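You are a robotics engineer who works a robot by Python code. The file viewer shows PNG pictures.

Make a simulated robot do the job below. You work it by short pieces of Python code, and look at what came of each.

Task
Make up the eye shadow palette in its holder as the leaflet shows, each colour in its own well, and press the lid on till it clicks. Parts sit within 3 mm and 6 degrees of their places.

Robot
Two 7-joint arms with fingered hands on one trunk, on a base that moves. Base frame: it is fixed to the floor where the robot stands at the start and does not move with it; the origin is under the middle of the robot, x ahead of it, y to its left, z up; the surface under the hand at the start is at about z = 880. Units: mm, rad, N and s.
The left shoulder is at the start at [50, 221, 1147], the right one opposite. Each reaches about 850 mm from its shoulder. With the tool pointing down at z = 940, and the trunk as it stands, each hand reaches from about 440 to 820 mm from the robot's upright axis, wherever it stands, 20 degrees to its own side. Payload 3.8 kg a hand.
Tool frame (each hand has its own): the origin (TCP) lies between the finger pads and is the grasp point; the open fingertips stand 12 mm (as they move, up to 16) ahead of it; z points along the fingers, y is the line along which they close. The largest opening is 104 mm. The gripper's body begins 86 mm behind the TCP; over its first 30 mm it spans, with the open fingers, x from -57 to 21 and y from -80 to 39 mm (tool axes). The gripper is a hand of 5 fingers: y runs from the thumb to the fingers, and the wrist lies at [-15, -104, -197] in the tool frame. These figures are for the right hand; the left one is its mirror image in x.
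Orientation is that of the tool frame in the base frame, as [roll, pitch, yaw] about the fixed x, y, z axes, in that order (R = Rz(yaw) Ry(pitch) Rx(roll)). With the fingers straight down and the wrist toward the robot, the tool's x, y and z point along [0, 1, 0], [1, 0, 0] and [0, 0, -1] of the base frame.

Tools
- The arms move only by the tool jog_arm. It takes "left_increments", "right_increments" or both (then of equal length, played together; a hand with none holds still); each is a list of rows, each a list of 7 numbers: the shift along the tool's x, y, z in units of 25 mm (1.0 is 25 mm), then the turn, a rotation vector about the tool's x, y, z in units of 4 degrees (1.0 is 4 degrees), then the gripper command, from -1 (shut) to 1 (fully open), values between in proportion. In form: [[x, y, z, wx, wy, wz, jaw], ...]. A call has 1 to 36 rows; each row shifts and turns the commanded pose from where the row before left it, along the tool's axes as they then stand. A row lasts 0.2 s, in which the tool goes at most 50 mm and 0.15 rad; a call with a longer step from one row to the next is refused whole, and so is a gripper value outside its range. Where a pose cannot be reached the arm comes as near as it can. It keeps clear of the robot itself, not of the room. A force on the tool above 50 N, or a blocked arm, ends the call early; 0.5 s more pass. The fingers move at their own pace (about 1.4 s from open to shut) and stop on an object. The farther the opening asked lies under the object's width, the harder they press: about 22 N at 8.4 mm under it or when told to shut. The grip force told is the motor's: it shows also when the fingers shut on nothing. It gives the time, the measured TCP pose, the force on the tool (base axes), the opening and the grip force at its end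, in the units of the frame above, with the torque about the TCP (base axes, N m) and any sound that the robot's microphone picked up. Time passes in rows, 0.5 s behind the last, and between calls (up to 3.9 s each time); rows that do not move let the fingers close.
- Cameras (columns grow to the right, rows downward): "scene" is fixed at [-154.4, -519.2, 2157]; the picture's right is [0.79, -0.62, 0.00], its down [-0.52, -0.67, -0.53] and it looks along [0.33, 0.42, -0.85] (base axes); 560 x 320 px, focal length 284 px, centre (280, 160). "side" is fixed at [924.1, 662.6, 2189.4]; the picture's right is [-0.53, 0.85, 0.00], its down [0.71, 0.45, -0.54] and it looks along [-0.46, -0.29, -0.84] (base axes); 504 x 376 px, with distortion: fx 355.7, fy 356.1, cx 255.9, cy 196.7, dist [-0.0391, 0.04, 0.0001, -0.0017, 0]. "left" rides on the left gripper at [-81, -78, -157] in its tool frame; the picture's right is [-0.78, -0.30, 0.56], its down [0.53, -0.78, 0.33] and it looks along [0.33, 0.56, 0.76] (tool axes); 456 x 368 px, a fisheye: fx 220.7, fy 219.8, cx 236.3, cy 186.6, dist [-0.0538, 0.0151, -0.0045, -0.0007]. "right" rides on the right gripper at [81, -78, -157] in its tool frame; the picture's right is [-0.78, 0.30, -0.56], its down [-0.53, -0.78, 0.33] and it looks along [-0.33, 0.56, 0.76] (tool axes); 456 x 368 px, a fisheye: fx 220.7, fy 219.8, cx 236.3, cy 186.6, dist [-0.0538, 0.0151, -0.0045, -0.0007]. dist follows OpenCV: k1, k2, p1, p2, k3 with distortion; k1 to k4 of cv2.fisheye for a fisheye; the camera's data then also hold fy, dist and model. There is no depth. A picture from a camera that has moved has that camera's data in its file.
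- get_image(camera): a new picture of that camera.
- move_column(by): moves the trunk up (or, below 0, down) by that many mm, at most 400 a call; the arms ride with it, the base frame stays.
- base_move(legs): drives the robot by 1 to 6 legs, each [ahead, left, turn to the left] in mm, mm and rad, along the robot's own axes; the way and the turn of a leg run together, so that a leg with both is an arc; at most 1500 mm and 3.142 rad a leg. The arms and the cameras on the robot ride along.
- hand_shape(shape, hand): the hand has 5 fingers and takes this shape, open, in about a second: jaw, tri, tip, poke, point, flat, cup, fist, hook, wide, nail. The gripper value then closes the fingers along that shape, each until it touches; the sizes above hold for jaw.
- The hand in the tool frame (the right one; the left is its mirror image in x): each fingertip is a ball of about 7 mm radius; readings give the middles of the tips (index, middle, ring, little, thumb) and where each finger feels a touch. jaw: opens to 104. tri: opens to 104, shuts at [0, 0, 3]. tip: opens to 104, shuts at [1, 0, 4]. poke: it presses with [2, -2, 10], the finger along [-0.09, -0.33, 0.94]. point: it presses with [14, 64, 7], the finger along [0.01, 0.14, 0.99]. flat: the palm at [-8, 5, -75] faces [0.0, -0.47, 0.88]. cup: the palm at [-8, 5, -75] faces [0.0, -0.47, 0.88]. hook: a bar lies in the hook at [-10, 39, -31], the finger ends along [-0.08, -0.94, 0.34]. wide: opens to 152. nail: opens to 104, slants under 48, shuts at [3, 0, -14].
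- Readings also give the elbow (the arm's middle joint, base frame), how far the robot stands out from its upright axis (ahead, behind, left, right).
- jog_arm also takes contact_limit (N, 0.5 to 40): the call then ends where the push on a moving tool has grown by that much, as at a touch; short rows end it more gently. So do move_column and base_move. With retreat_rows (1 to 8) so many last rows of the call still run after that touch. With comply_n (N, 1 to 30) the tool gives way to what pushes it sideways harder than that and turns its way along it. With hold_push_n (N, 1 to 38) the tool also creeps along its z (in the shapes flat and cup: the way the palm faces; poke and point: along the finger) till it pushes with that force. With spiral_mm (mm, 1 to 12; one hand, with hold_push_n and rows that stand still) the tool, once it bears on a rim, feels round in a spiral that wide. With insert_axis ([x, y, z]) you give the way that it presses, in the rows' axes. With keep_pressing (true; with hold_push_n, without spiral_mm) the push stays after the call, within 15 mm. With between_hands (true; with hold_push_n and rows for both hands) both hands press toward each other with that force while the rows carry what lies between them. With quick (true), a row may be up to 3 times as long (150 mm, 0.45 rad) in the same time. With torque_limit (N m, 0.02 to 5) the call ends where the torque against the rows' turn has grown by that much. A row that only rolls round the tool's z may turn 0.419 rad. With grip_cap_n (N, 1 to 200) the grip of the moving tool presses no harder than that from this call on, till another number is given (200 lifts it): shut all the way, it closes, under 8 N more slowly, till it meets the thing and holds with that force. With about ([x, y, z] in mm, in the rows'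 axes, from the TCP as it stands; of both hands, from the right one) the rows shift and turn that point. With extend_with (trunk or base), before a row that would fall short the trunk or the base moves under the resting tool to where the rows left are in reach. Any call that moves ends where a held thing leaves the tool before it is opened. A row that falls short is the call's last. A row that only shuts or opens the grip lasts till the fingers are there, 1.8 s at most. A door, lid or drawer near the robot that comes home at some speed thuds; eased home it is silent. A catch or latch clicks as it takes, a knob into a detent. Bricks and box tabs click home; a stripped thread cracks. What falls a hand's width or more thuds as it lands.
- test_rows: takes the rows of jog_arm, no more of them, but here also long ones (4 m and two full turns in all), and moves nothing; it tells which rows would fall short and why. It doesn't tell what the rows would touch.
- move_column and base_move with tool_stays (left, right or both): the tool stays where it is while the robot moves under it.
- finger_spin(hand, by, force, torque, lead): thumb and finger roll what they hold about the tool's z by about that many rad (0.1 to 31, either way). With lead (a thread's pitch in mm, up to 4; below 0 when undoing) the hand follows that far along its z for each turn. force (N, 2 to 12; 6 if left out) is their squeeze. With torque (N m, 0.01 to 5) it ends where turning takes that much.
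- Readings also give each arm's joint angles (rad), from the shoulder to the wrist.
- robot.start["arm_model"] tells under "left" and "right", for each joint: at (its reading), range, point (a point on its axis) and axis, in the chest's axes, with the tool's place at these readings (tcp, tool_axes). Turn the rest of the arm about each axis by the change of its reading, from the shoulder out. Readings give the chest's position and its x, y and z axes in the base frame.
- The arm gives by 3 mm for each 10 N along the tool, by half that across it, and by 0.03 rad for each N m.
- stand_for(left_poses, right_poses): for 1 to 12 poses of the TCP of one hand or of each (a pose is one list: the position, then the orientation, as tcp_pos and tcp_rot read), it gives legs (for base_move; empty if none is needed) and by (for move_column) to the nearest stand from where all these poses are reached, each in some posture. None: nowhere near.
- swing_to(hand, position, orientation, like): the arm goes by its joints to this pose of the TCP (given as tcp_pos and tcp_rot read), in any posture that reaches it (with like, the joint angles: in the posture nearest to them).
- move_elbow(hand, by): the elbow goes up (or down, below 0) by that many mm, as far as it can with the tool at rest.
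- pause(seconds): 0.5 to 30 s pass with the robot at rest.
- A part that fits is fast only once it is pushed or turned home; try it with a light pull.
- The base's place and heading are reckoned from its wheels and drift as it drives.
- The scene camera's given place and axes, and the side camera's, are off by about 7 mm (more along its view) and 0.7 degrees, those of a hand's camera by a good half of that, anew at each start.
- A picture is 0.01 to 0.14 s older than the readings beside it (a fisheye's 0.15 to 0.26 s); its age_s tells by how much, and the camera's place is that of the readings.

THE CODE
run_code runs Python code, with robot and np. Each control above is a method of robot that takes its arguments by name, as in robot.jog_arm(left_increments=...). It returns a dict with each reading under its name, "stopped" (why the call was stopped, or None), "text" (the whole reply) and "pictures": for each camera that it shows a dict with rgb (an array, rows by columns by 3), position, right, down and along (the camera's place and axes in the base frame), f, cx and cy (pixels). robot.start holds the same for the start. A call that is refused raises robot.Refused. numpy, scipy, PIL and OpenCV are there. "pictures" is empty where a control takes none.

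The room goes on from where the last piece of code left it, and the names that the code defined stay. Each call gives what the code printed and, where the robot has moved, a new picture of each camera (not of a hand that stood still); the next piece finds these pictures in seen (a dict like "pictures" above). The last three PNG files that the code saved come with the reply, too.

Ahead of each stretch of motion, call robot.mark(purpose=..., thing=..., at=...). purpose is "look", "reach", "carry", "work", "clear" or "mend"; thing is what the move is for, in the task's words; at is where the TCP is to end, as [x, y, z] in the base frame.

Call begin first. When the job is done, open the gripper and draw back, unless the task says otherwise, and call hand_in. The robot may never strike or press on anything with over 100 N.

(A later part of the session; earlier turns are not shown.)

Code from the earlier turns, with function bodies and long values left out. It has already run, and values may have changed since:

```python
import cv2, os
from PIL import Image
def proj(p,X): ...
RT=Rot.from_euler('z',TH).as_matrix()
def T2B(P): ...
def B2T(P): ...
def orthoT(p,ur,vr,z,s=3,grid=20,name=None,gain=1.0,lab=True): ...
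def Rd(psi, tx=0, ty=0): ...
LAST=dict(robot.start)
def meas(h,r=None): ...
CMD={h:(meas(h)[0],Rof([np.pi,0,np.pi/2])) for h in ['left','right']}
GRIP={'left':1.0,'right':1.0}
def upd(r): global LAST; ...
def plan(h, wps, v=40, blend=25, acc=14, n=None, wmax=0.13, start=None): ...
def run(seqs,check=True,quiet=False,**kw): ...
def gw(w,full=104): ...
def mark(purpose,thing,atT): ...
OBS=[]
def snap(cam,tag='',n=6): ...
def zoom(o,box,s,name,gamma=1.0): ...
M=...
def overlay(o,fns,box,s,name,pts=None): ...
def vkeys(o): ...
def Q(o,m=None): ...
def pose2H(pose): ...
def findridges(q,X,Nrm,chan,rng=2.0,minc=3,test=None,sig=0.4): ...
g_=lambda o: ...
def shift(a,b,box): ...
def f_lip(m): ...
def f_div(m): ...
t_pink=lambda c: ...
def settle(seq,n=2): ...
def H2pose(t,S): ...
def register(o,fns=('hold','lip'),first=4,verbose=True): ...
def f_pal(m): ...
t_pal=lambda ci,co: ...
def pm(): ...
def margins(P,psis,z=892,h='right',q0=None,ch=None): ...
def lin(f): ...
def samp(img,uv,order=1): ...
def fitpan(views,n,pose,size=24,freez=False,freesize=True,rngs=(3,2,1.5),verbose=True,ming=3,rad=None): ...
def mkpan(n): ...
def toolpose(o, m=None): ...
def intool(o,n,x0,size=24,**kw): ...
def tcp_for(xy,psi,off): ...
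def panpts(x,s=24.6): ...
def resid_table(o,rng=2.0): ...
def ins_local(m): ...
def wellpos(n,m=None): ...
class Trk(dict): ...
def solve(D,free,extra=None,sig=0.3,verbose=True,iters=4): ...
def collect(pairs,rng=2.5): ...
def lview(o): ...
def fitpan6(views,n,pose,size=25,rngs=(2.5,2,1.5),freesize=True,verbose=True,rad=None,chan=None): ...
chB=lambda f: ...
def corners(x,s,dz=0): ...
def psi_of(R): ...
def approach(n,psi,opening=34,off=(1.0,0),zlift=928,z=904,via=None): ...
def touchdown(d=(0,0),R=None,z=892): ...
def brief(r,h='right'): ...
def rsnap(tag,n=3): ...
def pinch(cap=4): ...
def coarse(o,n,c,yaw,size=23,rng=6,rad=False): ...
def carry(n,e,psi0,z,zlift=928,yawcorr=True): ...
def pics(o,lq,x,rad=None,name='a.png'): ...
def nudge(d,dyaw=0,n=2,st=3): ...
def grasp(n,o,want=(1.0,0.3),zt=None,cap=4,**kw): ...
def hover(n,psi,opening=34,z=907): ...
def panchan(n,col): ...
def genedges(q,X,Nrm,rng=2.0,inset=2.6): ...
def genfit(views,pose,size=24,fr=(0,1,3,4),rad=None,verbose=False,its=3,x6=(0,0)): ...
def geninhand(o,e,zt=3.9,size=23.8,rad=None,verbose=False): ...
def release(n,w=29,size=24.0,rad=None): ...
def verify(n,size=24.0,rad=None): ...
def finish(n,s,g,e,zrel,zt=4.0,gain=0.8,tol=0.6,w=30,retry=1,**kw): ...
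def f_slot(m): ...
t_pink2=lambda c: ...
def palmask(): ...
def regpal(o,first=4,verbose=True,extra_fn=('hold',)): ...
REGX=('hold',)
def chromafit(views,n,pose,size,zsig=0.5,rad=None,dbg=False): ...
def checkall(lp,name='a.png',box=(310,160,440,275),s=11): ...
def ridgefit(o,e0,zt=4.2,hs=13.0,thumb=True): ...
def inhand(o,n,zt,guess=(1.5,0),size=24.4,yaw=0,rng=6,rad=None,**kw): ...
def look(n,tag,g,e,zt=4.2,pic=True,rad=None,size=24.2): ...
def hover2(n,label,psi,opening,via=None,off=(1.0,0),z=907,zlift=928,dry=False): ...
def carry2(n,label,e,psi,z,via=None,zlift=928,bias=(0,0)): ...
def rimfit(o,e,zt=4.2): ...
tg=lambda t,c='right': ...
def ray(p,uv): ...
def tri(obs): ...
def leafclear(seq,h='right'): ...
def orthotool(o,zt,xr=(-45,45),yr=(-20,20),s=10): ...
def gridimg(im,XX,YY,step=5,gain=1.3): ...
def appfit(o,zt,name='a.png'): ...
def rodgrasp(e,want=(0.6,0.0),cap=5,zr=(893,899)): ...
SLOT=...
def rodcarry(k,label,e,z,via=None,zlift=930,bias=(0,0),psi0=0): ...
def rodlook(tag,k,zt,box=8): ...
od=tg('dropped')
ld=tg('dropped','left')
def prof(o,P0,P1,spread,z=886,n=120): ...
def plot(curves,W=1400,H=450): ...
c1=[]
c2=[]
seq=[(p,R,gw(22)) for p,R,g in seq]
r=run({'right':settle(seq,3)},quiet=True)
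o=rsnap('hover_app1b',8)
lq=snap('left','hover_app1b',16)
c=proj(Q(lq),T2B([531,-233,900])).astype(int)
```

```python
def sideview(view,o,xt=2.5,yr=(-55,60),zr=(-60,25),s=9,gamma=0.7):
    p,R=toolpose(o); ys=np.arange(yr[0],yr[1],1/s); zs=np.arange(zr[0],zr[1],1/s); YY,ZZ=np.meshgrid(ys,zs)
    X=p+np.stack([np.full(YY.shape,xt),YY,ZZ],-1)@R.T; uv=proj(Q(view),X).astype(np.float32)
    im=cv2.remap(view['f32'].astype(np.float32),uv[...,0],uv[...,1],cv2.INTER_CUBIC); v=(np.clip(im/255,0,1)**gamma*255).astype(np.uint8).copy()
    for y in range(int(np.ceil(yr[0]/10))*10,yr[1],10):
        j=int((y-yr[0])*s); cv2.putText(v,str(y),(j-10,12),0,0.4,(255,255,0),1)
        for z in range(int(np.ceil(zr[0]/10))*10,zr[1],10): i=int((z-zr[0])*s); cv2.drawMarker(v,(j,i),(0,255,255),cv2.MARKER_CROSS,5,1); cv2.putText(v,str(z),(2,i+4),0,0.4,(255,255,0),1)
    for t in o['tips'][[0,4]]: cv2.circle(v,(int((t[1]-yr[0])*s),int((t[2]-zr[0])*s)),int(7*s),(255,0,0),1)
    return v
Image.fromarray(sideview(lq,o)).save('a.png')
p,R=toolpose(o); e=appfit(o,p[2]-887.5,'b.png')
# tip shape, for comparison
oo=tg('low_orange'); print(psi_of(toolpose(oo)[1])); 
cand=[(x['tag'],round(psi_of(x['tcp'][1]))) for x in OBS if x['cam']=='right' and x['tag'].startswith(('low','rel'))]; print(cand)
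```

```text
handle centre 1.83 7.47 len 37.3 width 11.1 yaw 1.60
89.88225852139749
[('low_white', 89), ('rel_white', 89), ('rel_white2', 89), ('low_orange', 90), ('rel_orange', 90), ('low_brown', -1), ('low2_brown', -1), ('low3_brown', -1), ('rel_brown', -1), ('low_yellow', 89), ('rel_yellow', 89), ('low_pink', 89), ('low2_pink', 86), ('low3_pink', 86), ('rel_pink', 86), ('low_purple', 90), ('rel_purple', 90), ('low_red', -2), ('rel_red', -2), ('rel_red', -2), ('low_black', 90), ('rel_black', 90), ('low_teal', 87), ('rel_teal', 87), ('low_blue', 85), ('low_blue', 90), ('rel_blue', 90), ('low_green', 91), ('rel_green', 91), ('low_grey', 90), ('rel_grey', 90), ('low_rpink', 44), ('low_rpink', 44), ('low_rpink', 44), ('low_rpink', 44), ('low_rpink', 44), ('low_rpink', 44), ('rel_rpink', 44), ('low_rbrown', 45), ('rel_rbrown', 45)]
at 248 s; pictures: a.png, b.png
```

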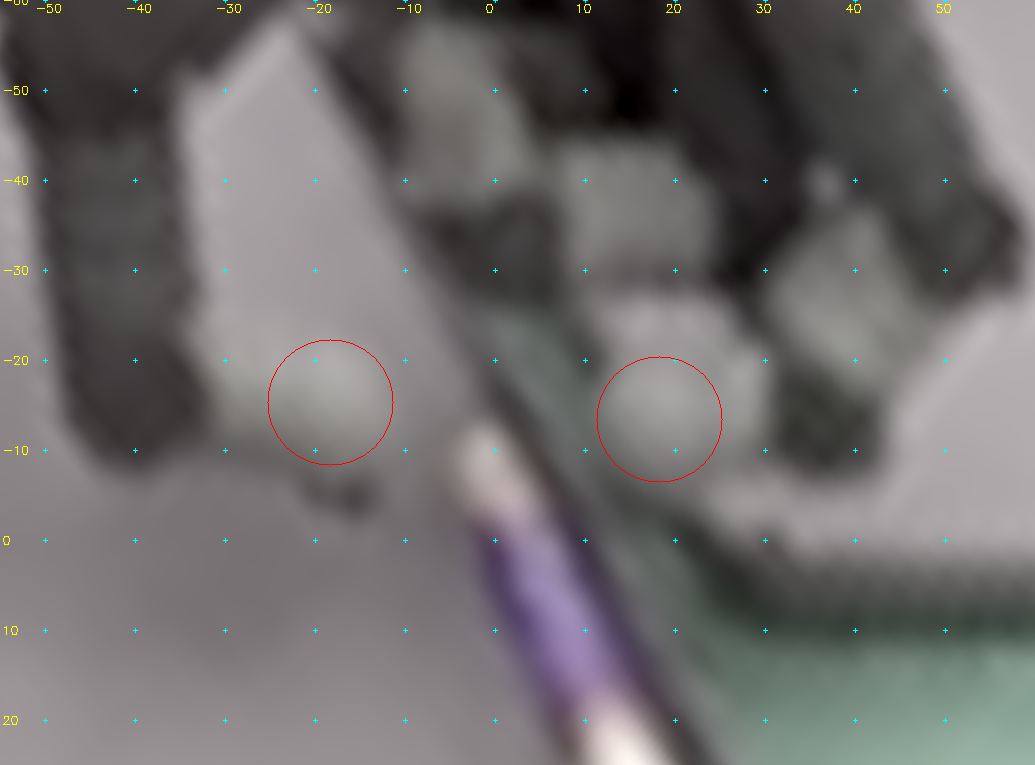

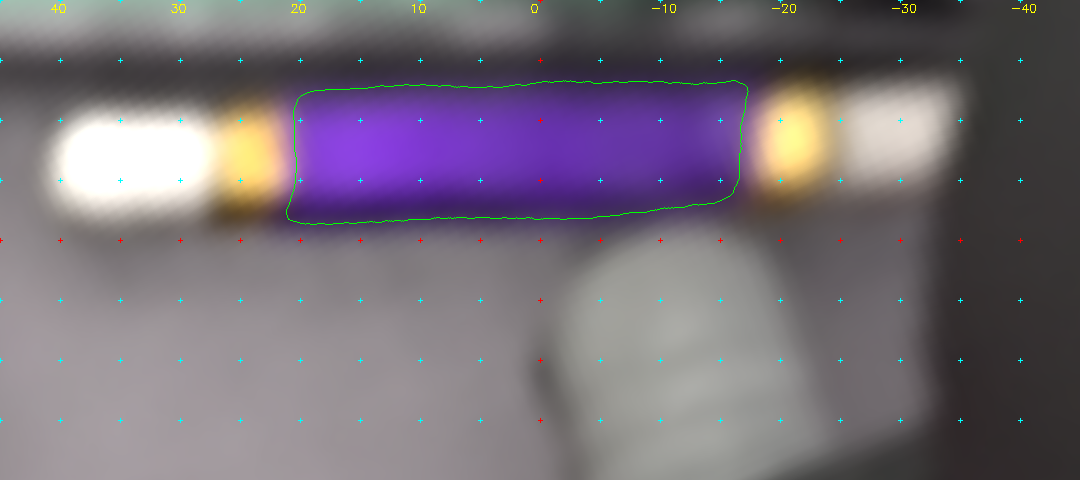

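```python
c=B2T(CMD['right'][0])+[1.5,0.6,0]; Rn=Rd(0.8)
r=run({'right':plan('right',[([c[0],c[1],c[2]-3],Rn,None),([c[0],c[1],879],None,None)],v=2.6,acc=2.6,blend=1.5)},contact_limit=1.5,quiet=True); brief(r)
z=meas('right')[0][2]; CMD['right']=(T2B([c[0],c[1],z]),Rn)
o=rsnap('onrim',5)
for f in (4,3): regpal(o,f,False,REGX)
p,R=toolpose(o); print(B2T(p)); e=appfit(o,p[2]-887.5,'b.png'); lq=snap('left','onrim',12); lview(lq); Image.fromarray(sideview(lq,o)).save('a.png')
```

```text
t 249.4 T [ 532.11 -232.23  885.3 ] F [ 0.08 -0.18  1.1 ] w 22.3 touch [[6.4, 13.6, -7.3], None, None, None, None] STOP []
[ 531.08 -232.56  885.  ]
handle centre 0.95 5.55 len 37.0 width 11.2 yaw 0.88
at 249 s; pictures: scene, right, side, b.png, a.png
```

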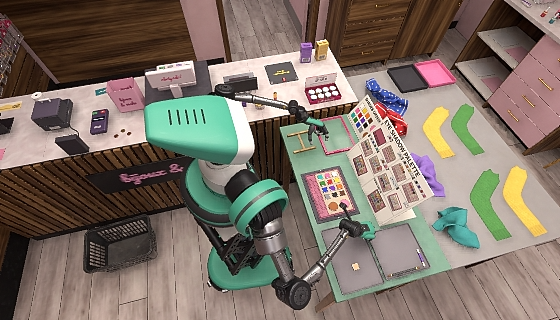

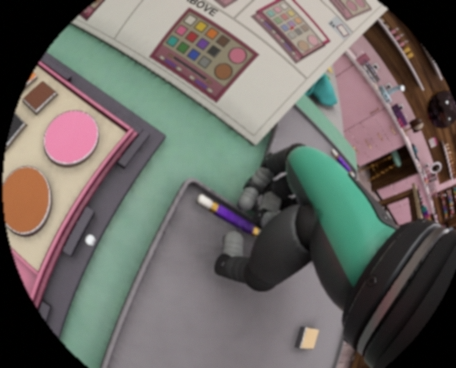

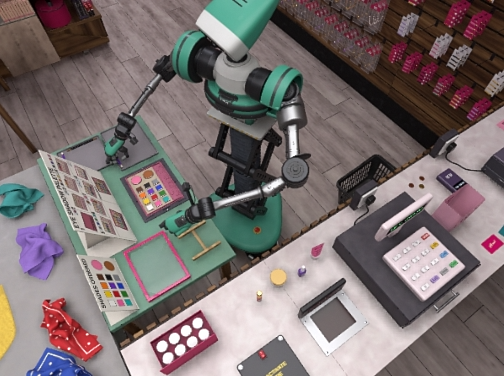

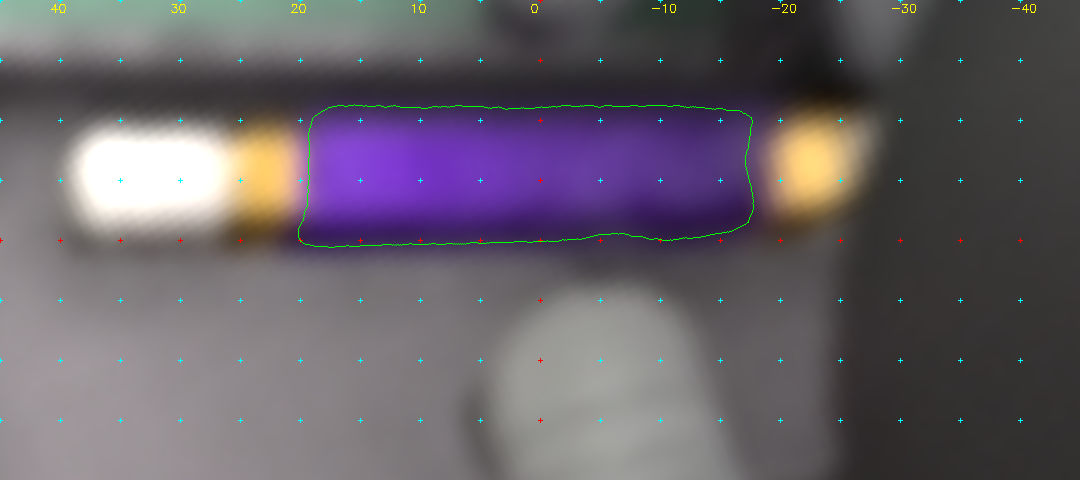

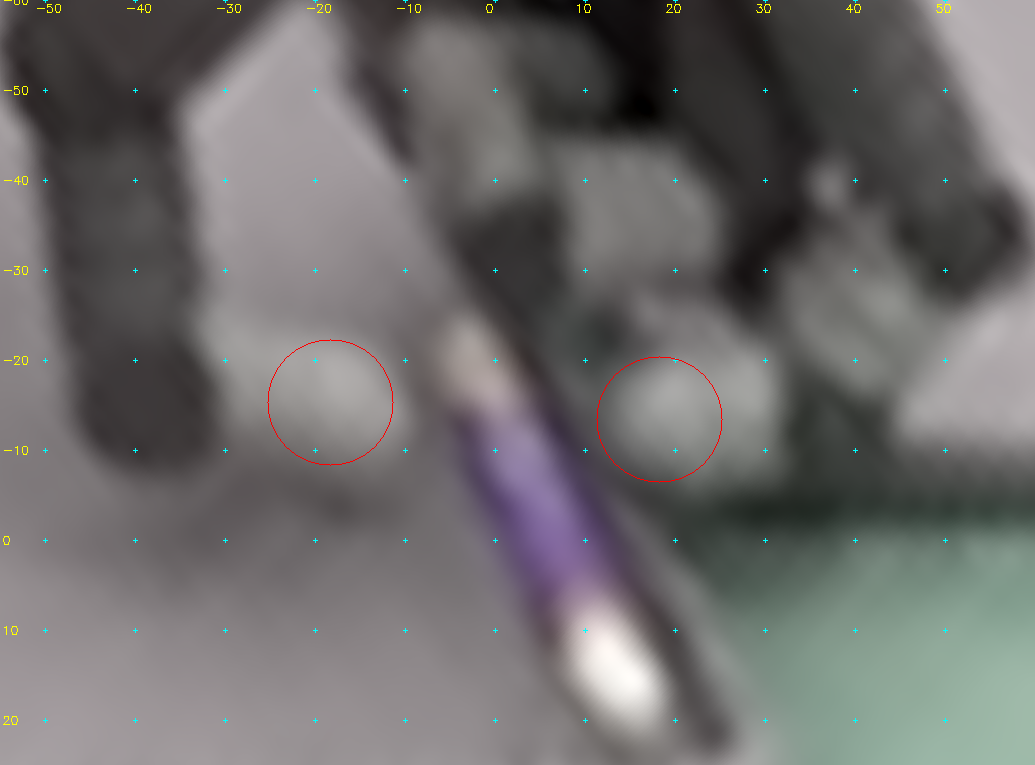

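```python
c=B2T(CMD['right'][0]); mark('mend','applicator',[c[0]-33,c[1],c[2]])
r=run({'right':settle(plan('right',[([c[0]-33,c[1],c[2]+0.2],None,None)],v=4.5,acc=2.5),2)},contact_limit=4,quiet=True); brief(r); print(r['stopped'],r['right_fingertips'])
o=rsnap('dragged',5)
for f in (6,3): regpal(o,f,False,REGX)
p,R=toolpose(o); print(B2T(p)); lq=snap('left','dragged',12); lview(lq); Image.fromarray(sideview(lq,o)).save('a.png')
orthoT(Q(o),(470,570),(-290,-170),888,s=8,grid=10,gain=1.3,name='b.png');
```

```text
t 251.8 T [ 499.92 -231.4   884.6 ] F [ 0.33 -0.21  0.38] w 22.8 touch [[5.8, 15.8, -7.8], None, None, None, None]  []
None [[2.7, 18.9, -13.6], [-8.8, -3.1, -47.2], [-25.0, -7.0, -55.8], [-36.2, -8.6, -61.7], [2.1, -18.3, -15.3]]
[ 498.02 -232.24  884.37]
at 252 s; pictures: scene, right, side, a.png, b.png
```

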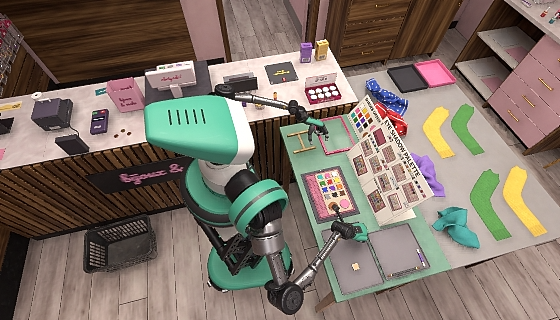

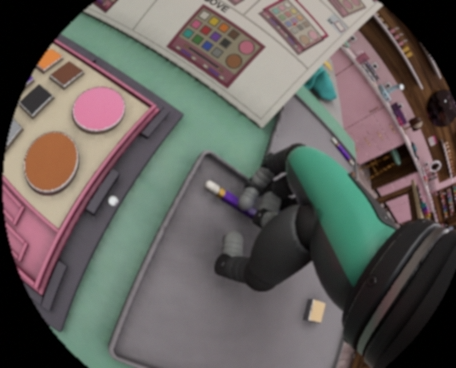

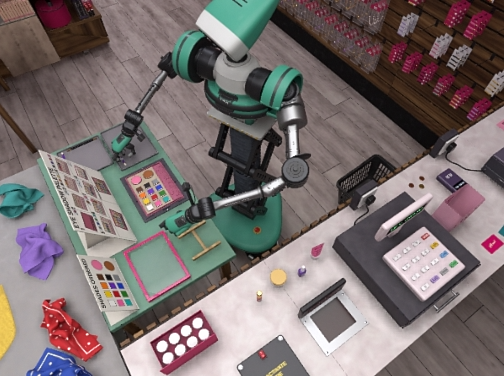

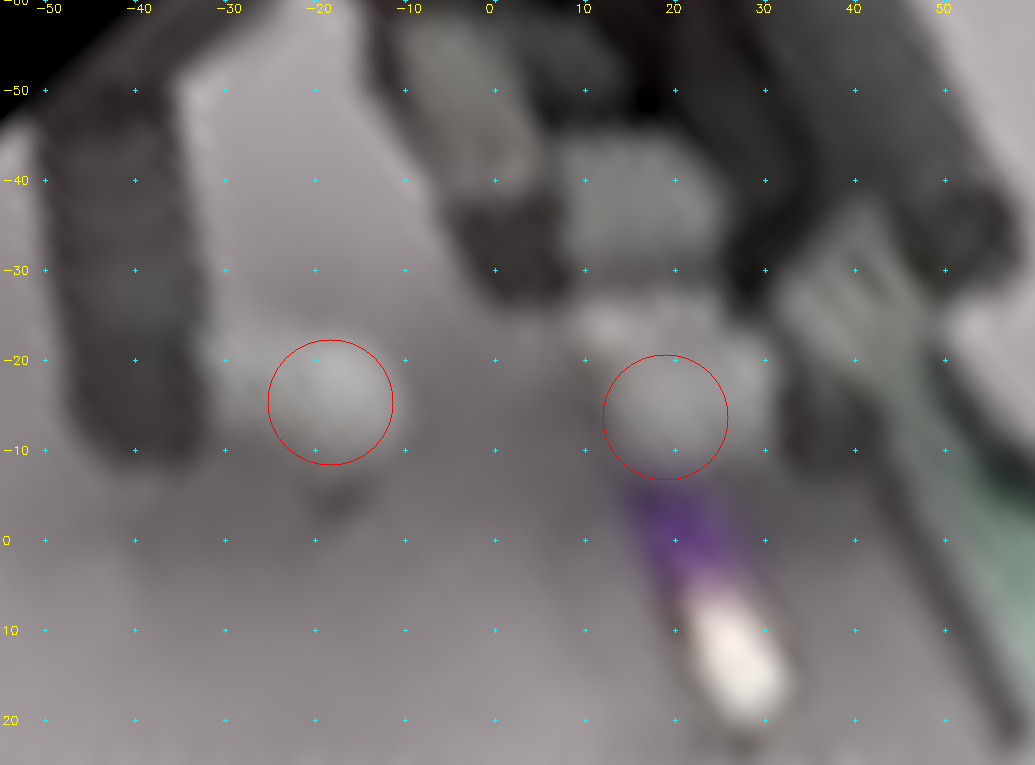

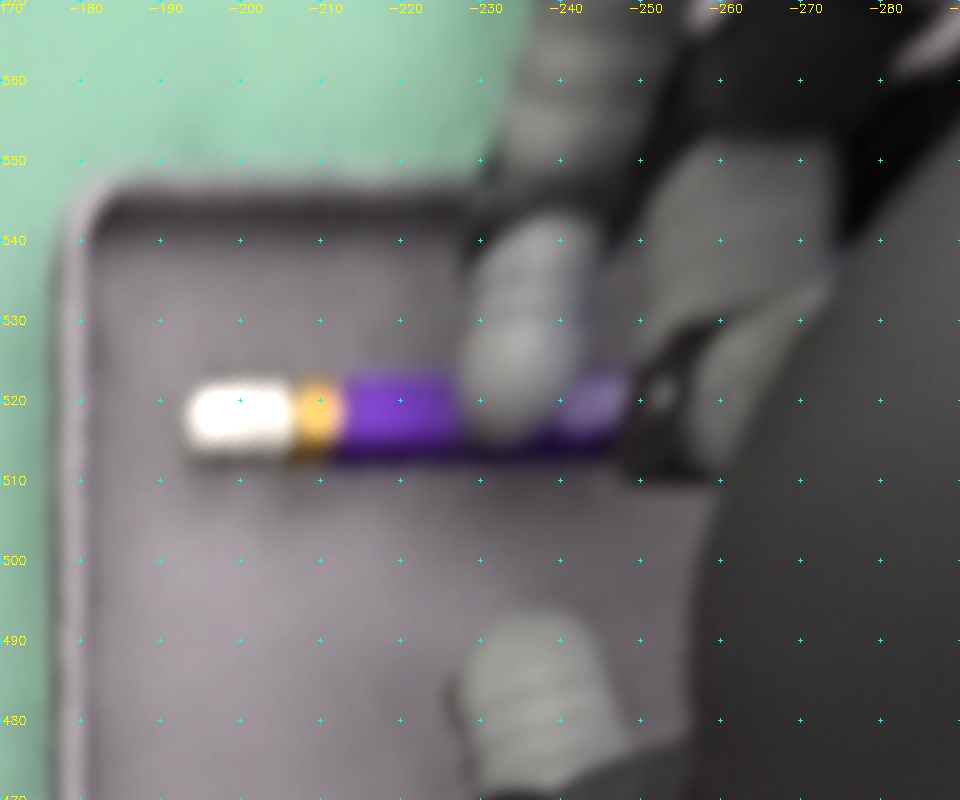

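```python
c=B2T(CMD['right'][0]); mark('mend','applicator',[503,c[1],880])
s1=plan('right',[([c[0]-27,c[1],c[2]-0.6],None,None)],v=5,acc=3)
s2=plan('right',[([c[0]-27,c[1],c[2]+8],None,None),([503,c[1]-0.5,c[2]+9],Rd(0.3),gw(20)),([504,c[1]-0.5,c[2]+5],None,None)],v=10,acc=4,blend=5,start=(s1[-1][0],s1[-1][1]))
r=run({'right':settle(s1+[s1[-1]]+s2,2)},quiet=True); brief(r); print(r['stopped'],r['right_fingertips'])
o=rsnap('hover_app1c',5)
for f in (6,3): regpal(o,f,False,REGX)
p,R=toolpose(o); print(B2T(p)); e=appfit(o,p[2]-888,'a.png')
orthoT(Q(o),(470,570),(-290,-170),888,s=8,grid=10,gain=1.3,name='b.png');
```

```text
t 255.3 T [ 503.12 -231.96  890.1 ] F [ 0.52  0.15 -0.13] w 21.6 touch None  []
None [[1.8, 18.1, -14.1], [-8.8, -3.1, -47.2], [-25.0, -7.0, -55.8], [-36.2, -8.6, -61.7], [2.1, -18.3, -15.3]]
[ 503.19 -232.66  888.92]
handle centre 11.62 -11.16 len 18.2 width 9.2 yaw 9.12
at 255 s; pictures: scene, right, side, a.png, b.png
```

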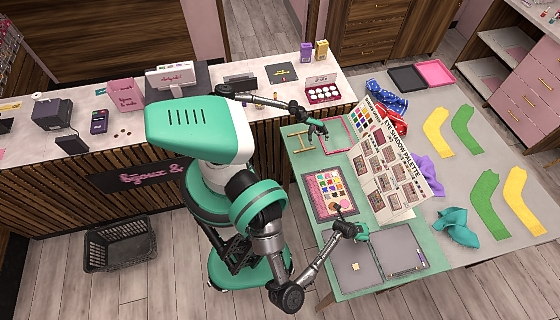

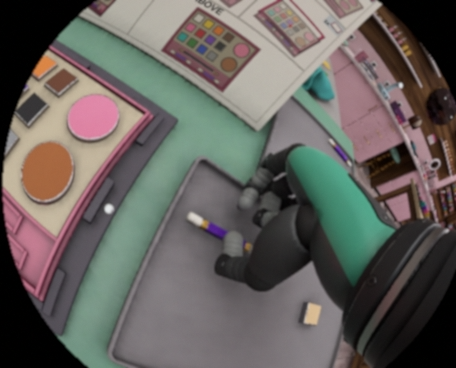

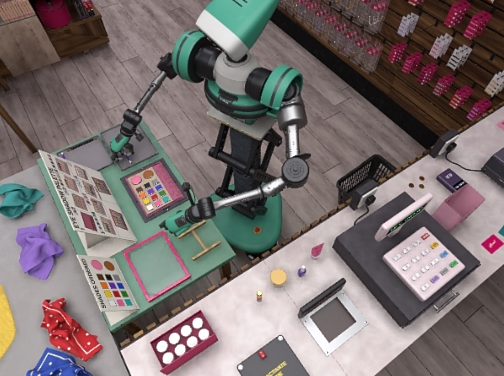

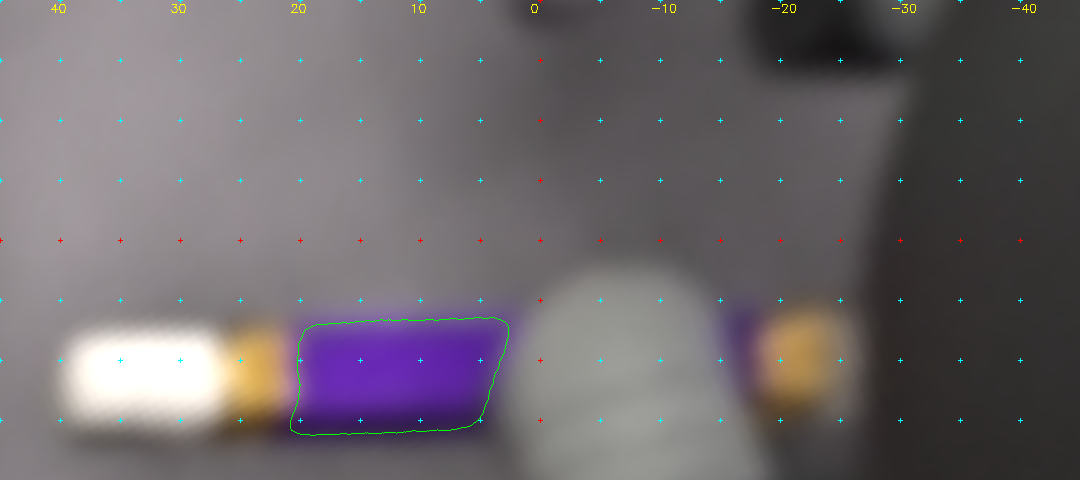

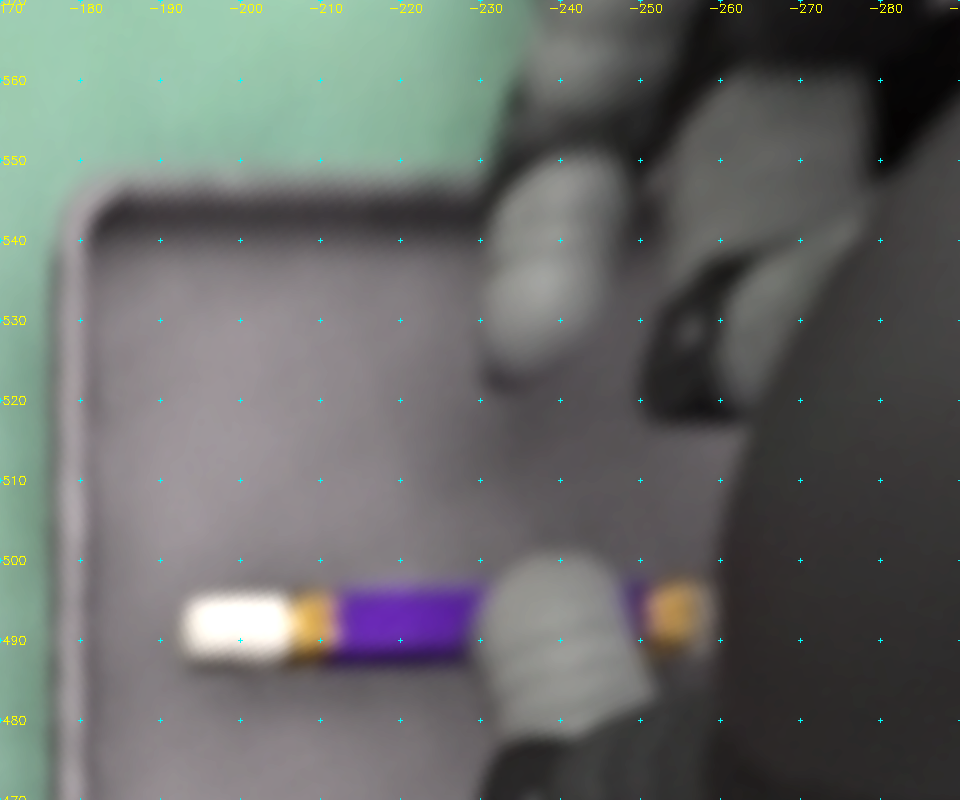

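```python
o2=rsnap('hover_app1d',5); print(o2.get('time'),o.get('time'))
for f in (6,3): regpal(o2,f,False,REGX)
p,R=toolpose(o2); print(B2T(p)); e=appfit(o2,p[2]-888,'a.png')
sc=snap('scene','x',8); lq=snap('left','x',8); lview(lq)
Image.fromarray(np.hstack([orthoT(Q(x),(460,560),(-290,-170),888,s=5,grid=10,gain=1.1) for x in (o2,lq,sc)])).save('b.png')
```

```text
None None
[ 503.19 -232.65  888.92]
handle centre 11.62 -11.16 len 18.2 width 9.2 yaw 9.08
at 255 s; pictures: a.png, b.png
```

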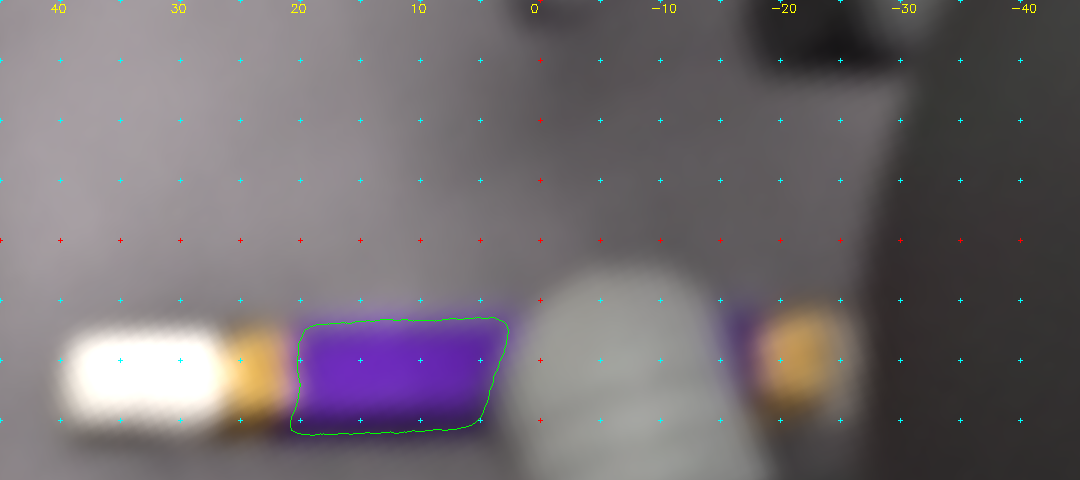

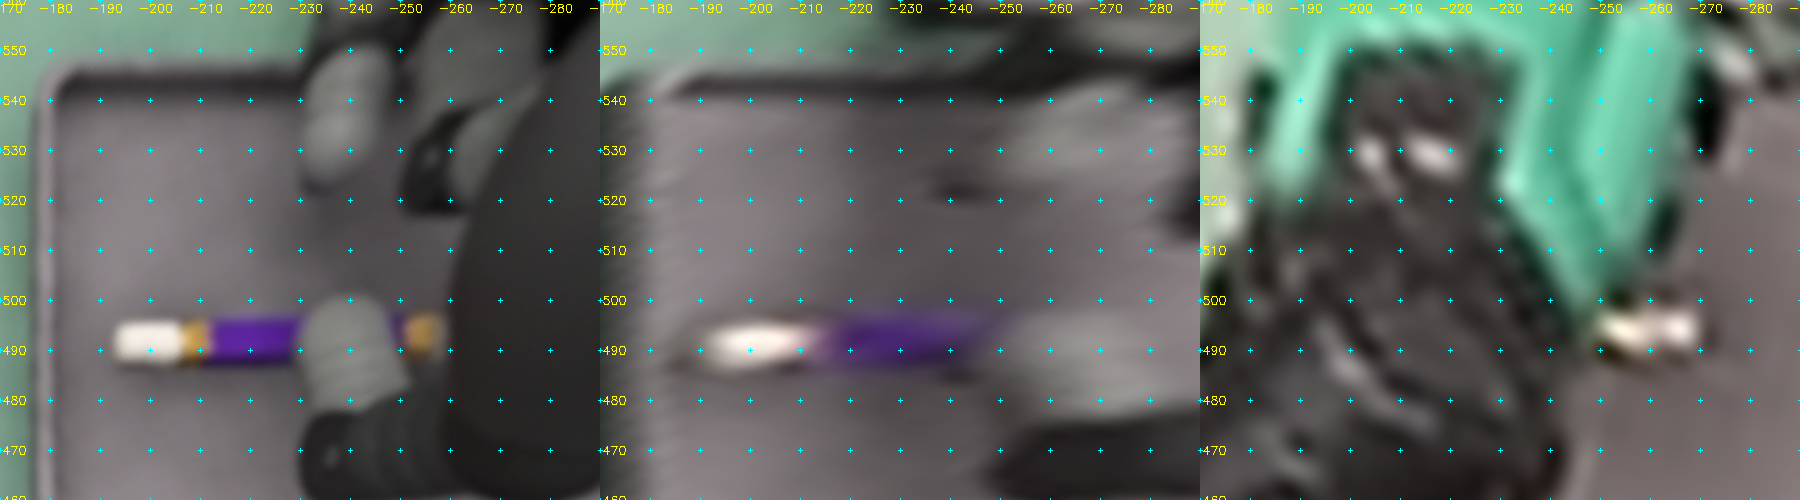

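```python
def nailgrasp(e,want=(2.3,0.0),cap=5,zr=(874,880),z1=None):
    R=CMD['right'][1]; d=(RT.T@R)@np.array([e[0]-want[0],e[1]-want[1],0]); assert np.linalg.norm(d)<14 and abs(e[2])<10
    Rn=Rd(psi_of(R)+e[2]); c=B2T(CMD['right'][0])+[d[0],d[1],0]
    r=run({'right':plan('right',[([c[0],c[1],z1 or c[2]-1.5],Rn,None),([c[0],c[1],871],None,None)],v=4,acc=3,blend=2)},contact_limit=2.2,quiet=True); brief(r)
    z=meas('right')[0][2]; CMD['right']=(T2B([c[0],c[1],z]),Rn); assert zr[0]<z<zr[1],'unexpected height'
    p,R=CMD['right']; r=run({'right':[(p,R,-1)]},grip_cap_n=cap,hold_push_n=3,check=False,quiet=True); brief(r); print(LAST['right_fingertips'],r['right_grip_force'])
mark('reach','applicator',[492,-232,877])
nailgrasp(np.array([3.1,-10.7,1.5]))
g=rsnap('grip_app1b',5); e=appfit(g,-11.5); zoom(g,(175,170,285,280),10,'b.png',0.7)
```

```text
t 257.4 T [ 493.11 -230.6   876.8 ] F [-0.28 -0.34  2.2 ] w 20.2 touch [[6.6, 12.7, -7.1], None, None, None, None] STOP []
t 258.9 T [ 493.41 -230.79  876.5 ] F [ 1.13 -0.81  1.4 ] w 5.5 touch [[4.2, 5.2, -10.6], None, None, None, [2.7, -6.3, -14.2]]  []
[[4.3, 8.3, -14.3], [-8.8, -3.8, -51.0], [-24.6, -7.1, -58.2], [-36.0, -7.7, -65.1], [3.7, -12.1, -15.7]] 4.8
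handle centre 0.25 0.03 len 37.7 width 8.1 yaw 1.51
at 259 s; pictures: scene, right, side, a.png, b.png
```

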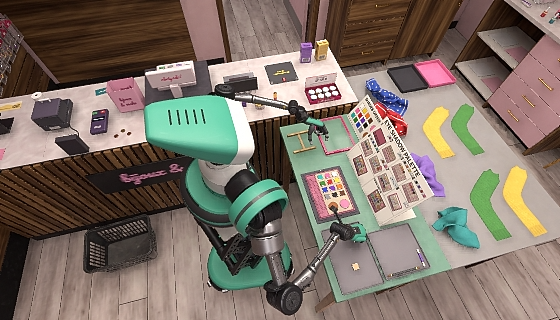

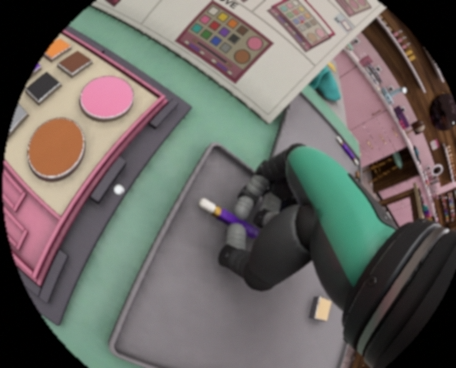

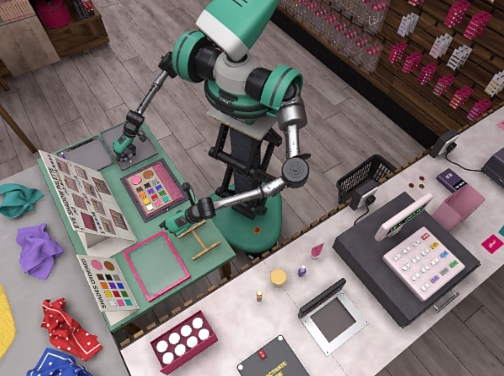

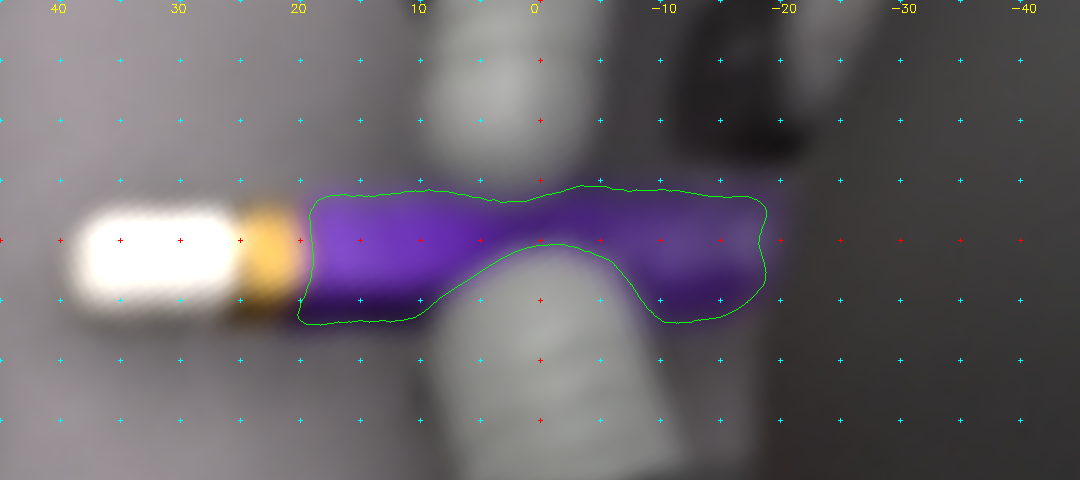

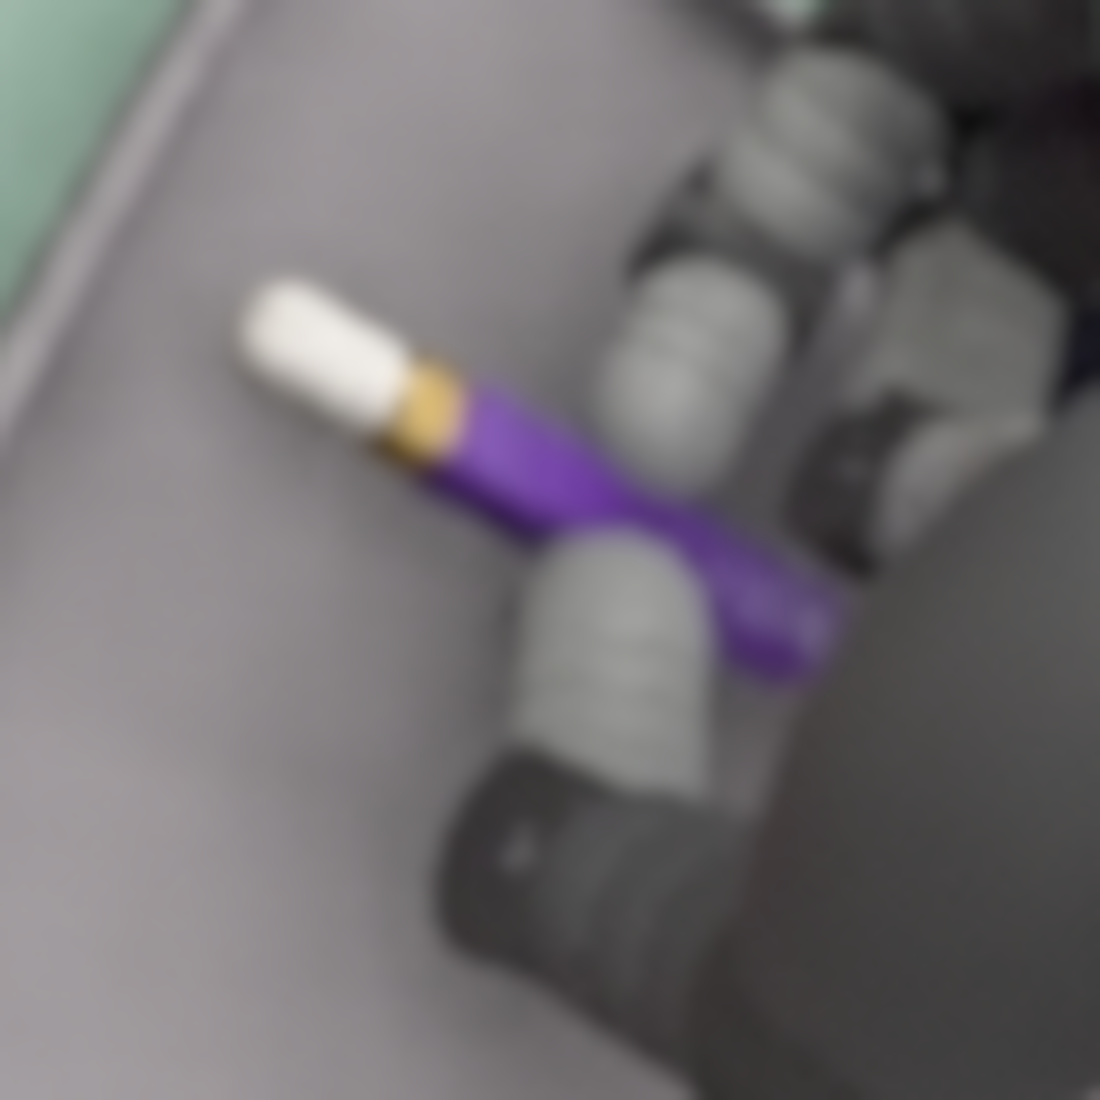

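```python
def rodcarry(k,label,e,z,via=None,zlift=904,bias=(0,0),psi0=0,v=34):
    psi=psi0-e[2]; t=tcp_for(SLOT[k],psi,e[:2])+bias; c=B2T(CMD['right'][0]); R0=CMD['right'][1]
    wps=[([*c[:2],zlift],R0,None)]+[([w[0],w[1],zlift+1],Rd(w[2]),None) for w in (via or [])]+[([*t,zlift],Rd(psi),None),([*t,z],None,None)]
    seq=settle(plan('right',wps,v=v,acc=4.5,blend=16),3); lc=leafclear(seq); print(len(seq),'rows; leaflet clearance',lc); assert lc>7
    mark('carry',label,[*t,z-4]); r=run({'right':seq},quiet=True); brief(r); print(r['stopped'],r['right_fingertips']); return r
def rodlook(tag,k,zt=-11.3):
    o=rsnap(tag,5)
    for f in (5,3): regpal(o,f,False,REGX)
    lq=snap('left',tag,6); lview(lq); p,R=toolpose(o); print('tool',B2T(p),'psi %.2f'%psi_of(R),'cmd',B2T(CMD['right'][0]))
    z=p[2]-zt; w=SLOT[k]; hl=55 if k!='B' else 92; s=14 if k!='B' else 9
    a=orthoT(Q(o),(w[0]-18,w[0]+18),(w[1]-hl,w[1]+hl),z,s=s,grid=5,gain=1.25); b=orthoT(Q(lq),(w[0]-18,w[0]+18),(w[1]-hl,w[1]+hl),z,s=s,grid=5,gain=1.1)
    Image.fromarray(np.vstack([a,b])).save('a.png'); im,XX,YY=orthotool(o,zt,s=12,xr=(-45,45) if k!='B' else (-45,85)); Image.fromarray(gridimg(im,XX,YY)).save('b.png')
    Image.fromarray(sideview(lq,o,xt=3.5,yr=(-50,50),zr=(-45,20),s=11)).save('c.png'); return o,lq
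e=np.array([1.9,-1.5,0.3])
rodcarry('L','applicator',e,893.5,via=[(408,-140,0)],bias=(1.0,0))
o,lq=rodlook('above_app1','L')
```

```text
22 rows; leaflet clearance 59.26554146617261
t 263.5 T [393.87  46.9  892.7 ] F [ 0.07 -0.    0.19] w 3.9 touch [[3.0, 1.8, -12.6], None, None, None, [2.8, -5.1, -15.1]]  []
None [[3.5, 7.5, -14.9], [-8.6, -3.2, -57.5], [-24.9, -5.9, -64.7], [-36.4, -6.0, -69.0], [3.5, -10.6, -16.0]]
tool [395.2   45.33 891.26] psi -0.55 cmd [393.66  46.18 893.5 ]
at 264 s; pictures: scene, right, side, a.png, b.png, c.png
```

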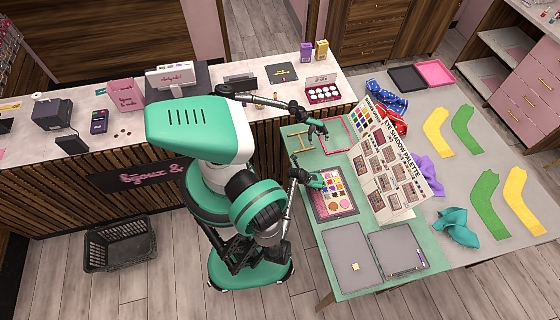

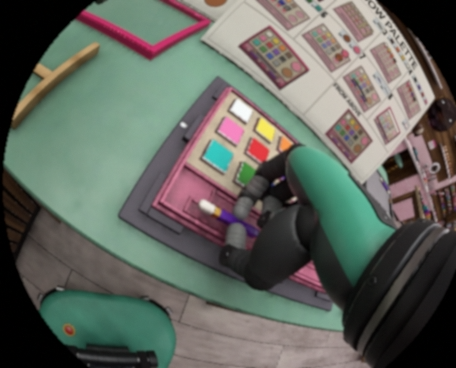

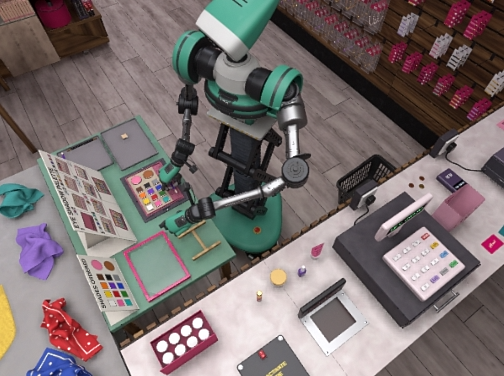

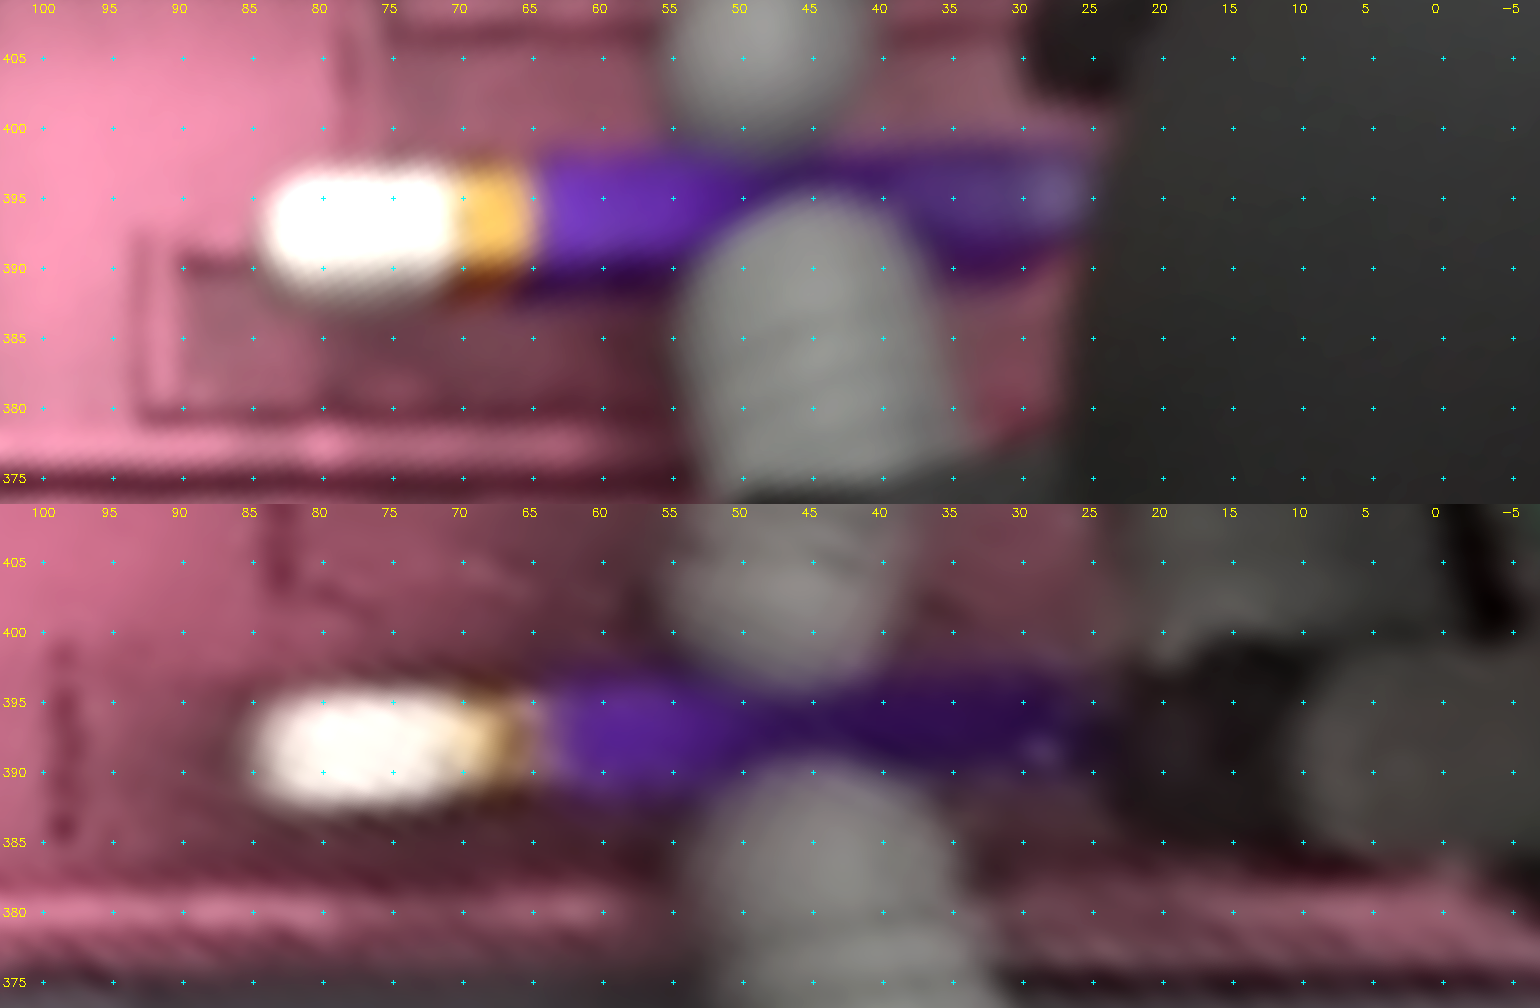

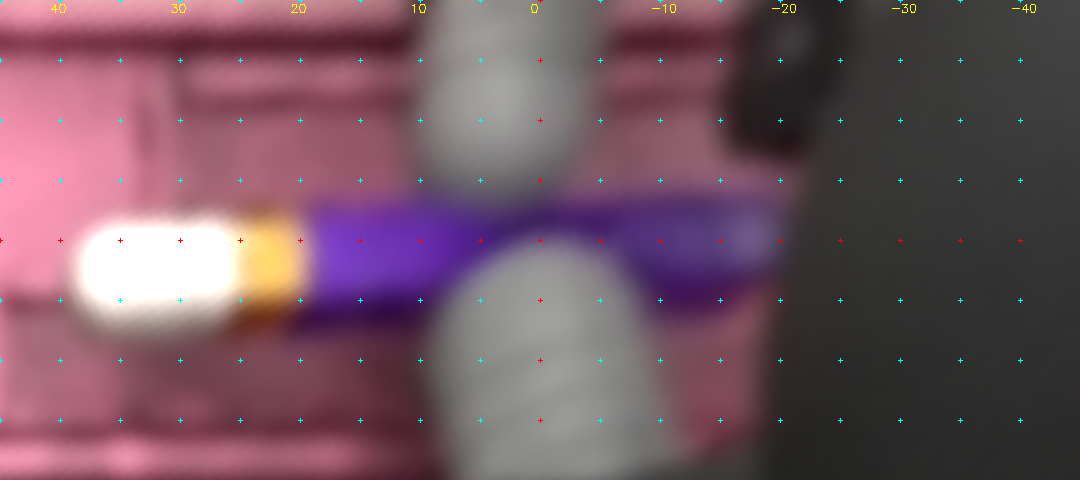

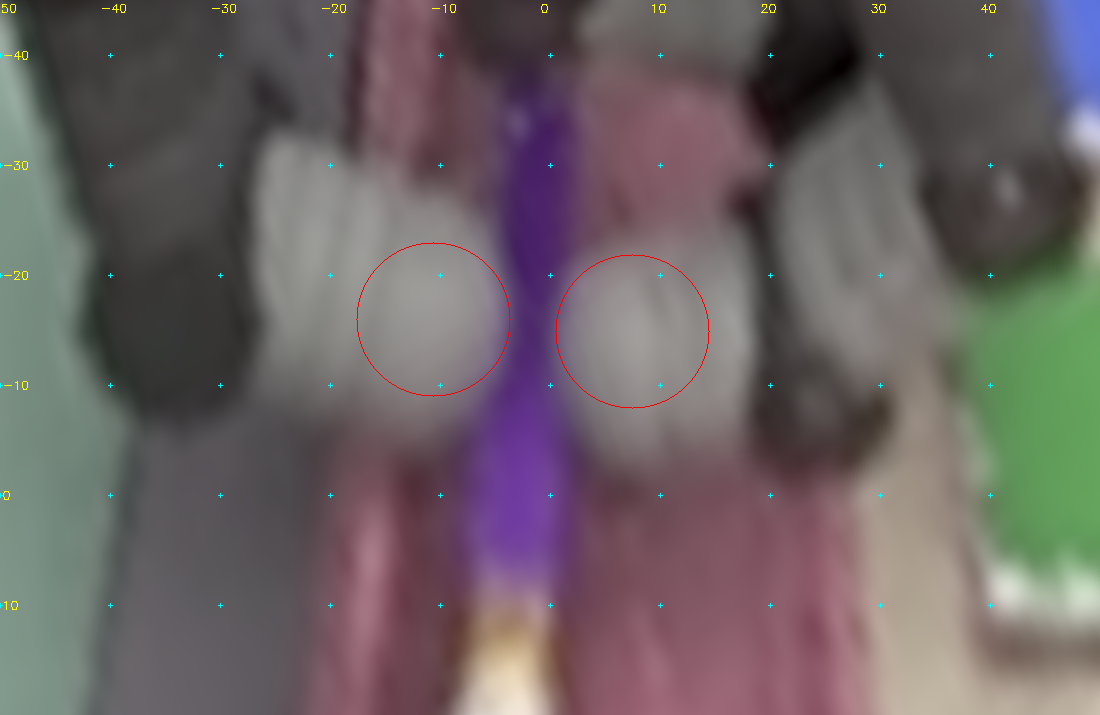

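```python
c=B2T(CMD['right'][0]); Rn=Rd(psi_of(CMD['right'][1])-1.8); t=c+[-1.2,2.0,0]
seq=plan('right',[([t[0],t[1],c[2]-1.2],Rn,None),([t[0],t[1],c[2]-3.2],None,None)],v=2.2,acc=2.2,blend=0.5)
r=run({'right':settle(seq,2)},contact_limit=1.5,quiet=True,check=False); brief(r); print(r['stopped'],r['right_fingertips'])
if r['stopped']: CMD['right']=(T2B([t[0],t[1],meas('right')[0][2]]),Rn)
o,lq=rodlook('low_app1','L',zt=-9.4)
```

```text
t 264.7 T [393.32  48.4  889.6 ] F [ 0.24 -0.03  0.64] w 3.9 touch [[2.9, 2.1, -13.2], None, None, None, [2.8, -6.7, -12.1]]  []
None [[3.5, 7.5, -14.9], [-8.6, -3.2, -57.5], [-26.0, -5.3, -64.5], [-36.4, -6.0, -69.0], [3.5, -10.6, -16.0]]
tool [394.26  47.44 888.28] psi -2.11 cmd [392.46  48.18 890.3 ]
at 265 s; pictures: scene, side, a.png, b.png, c.png
```

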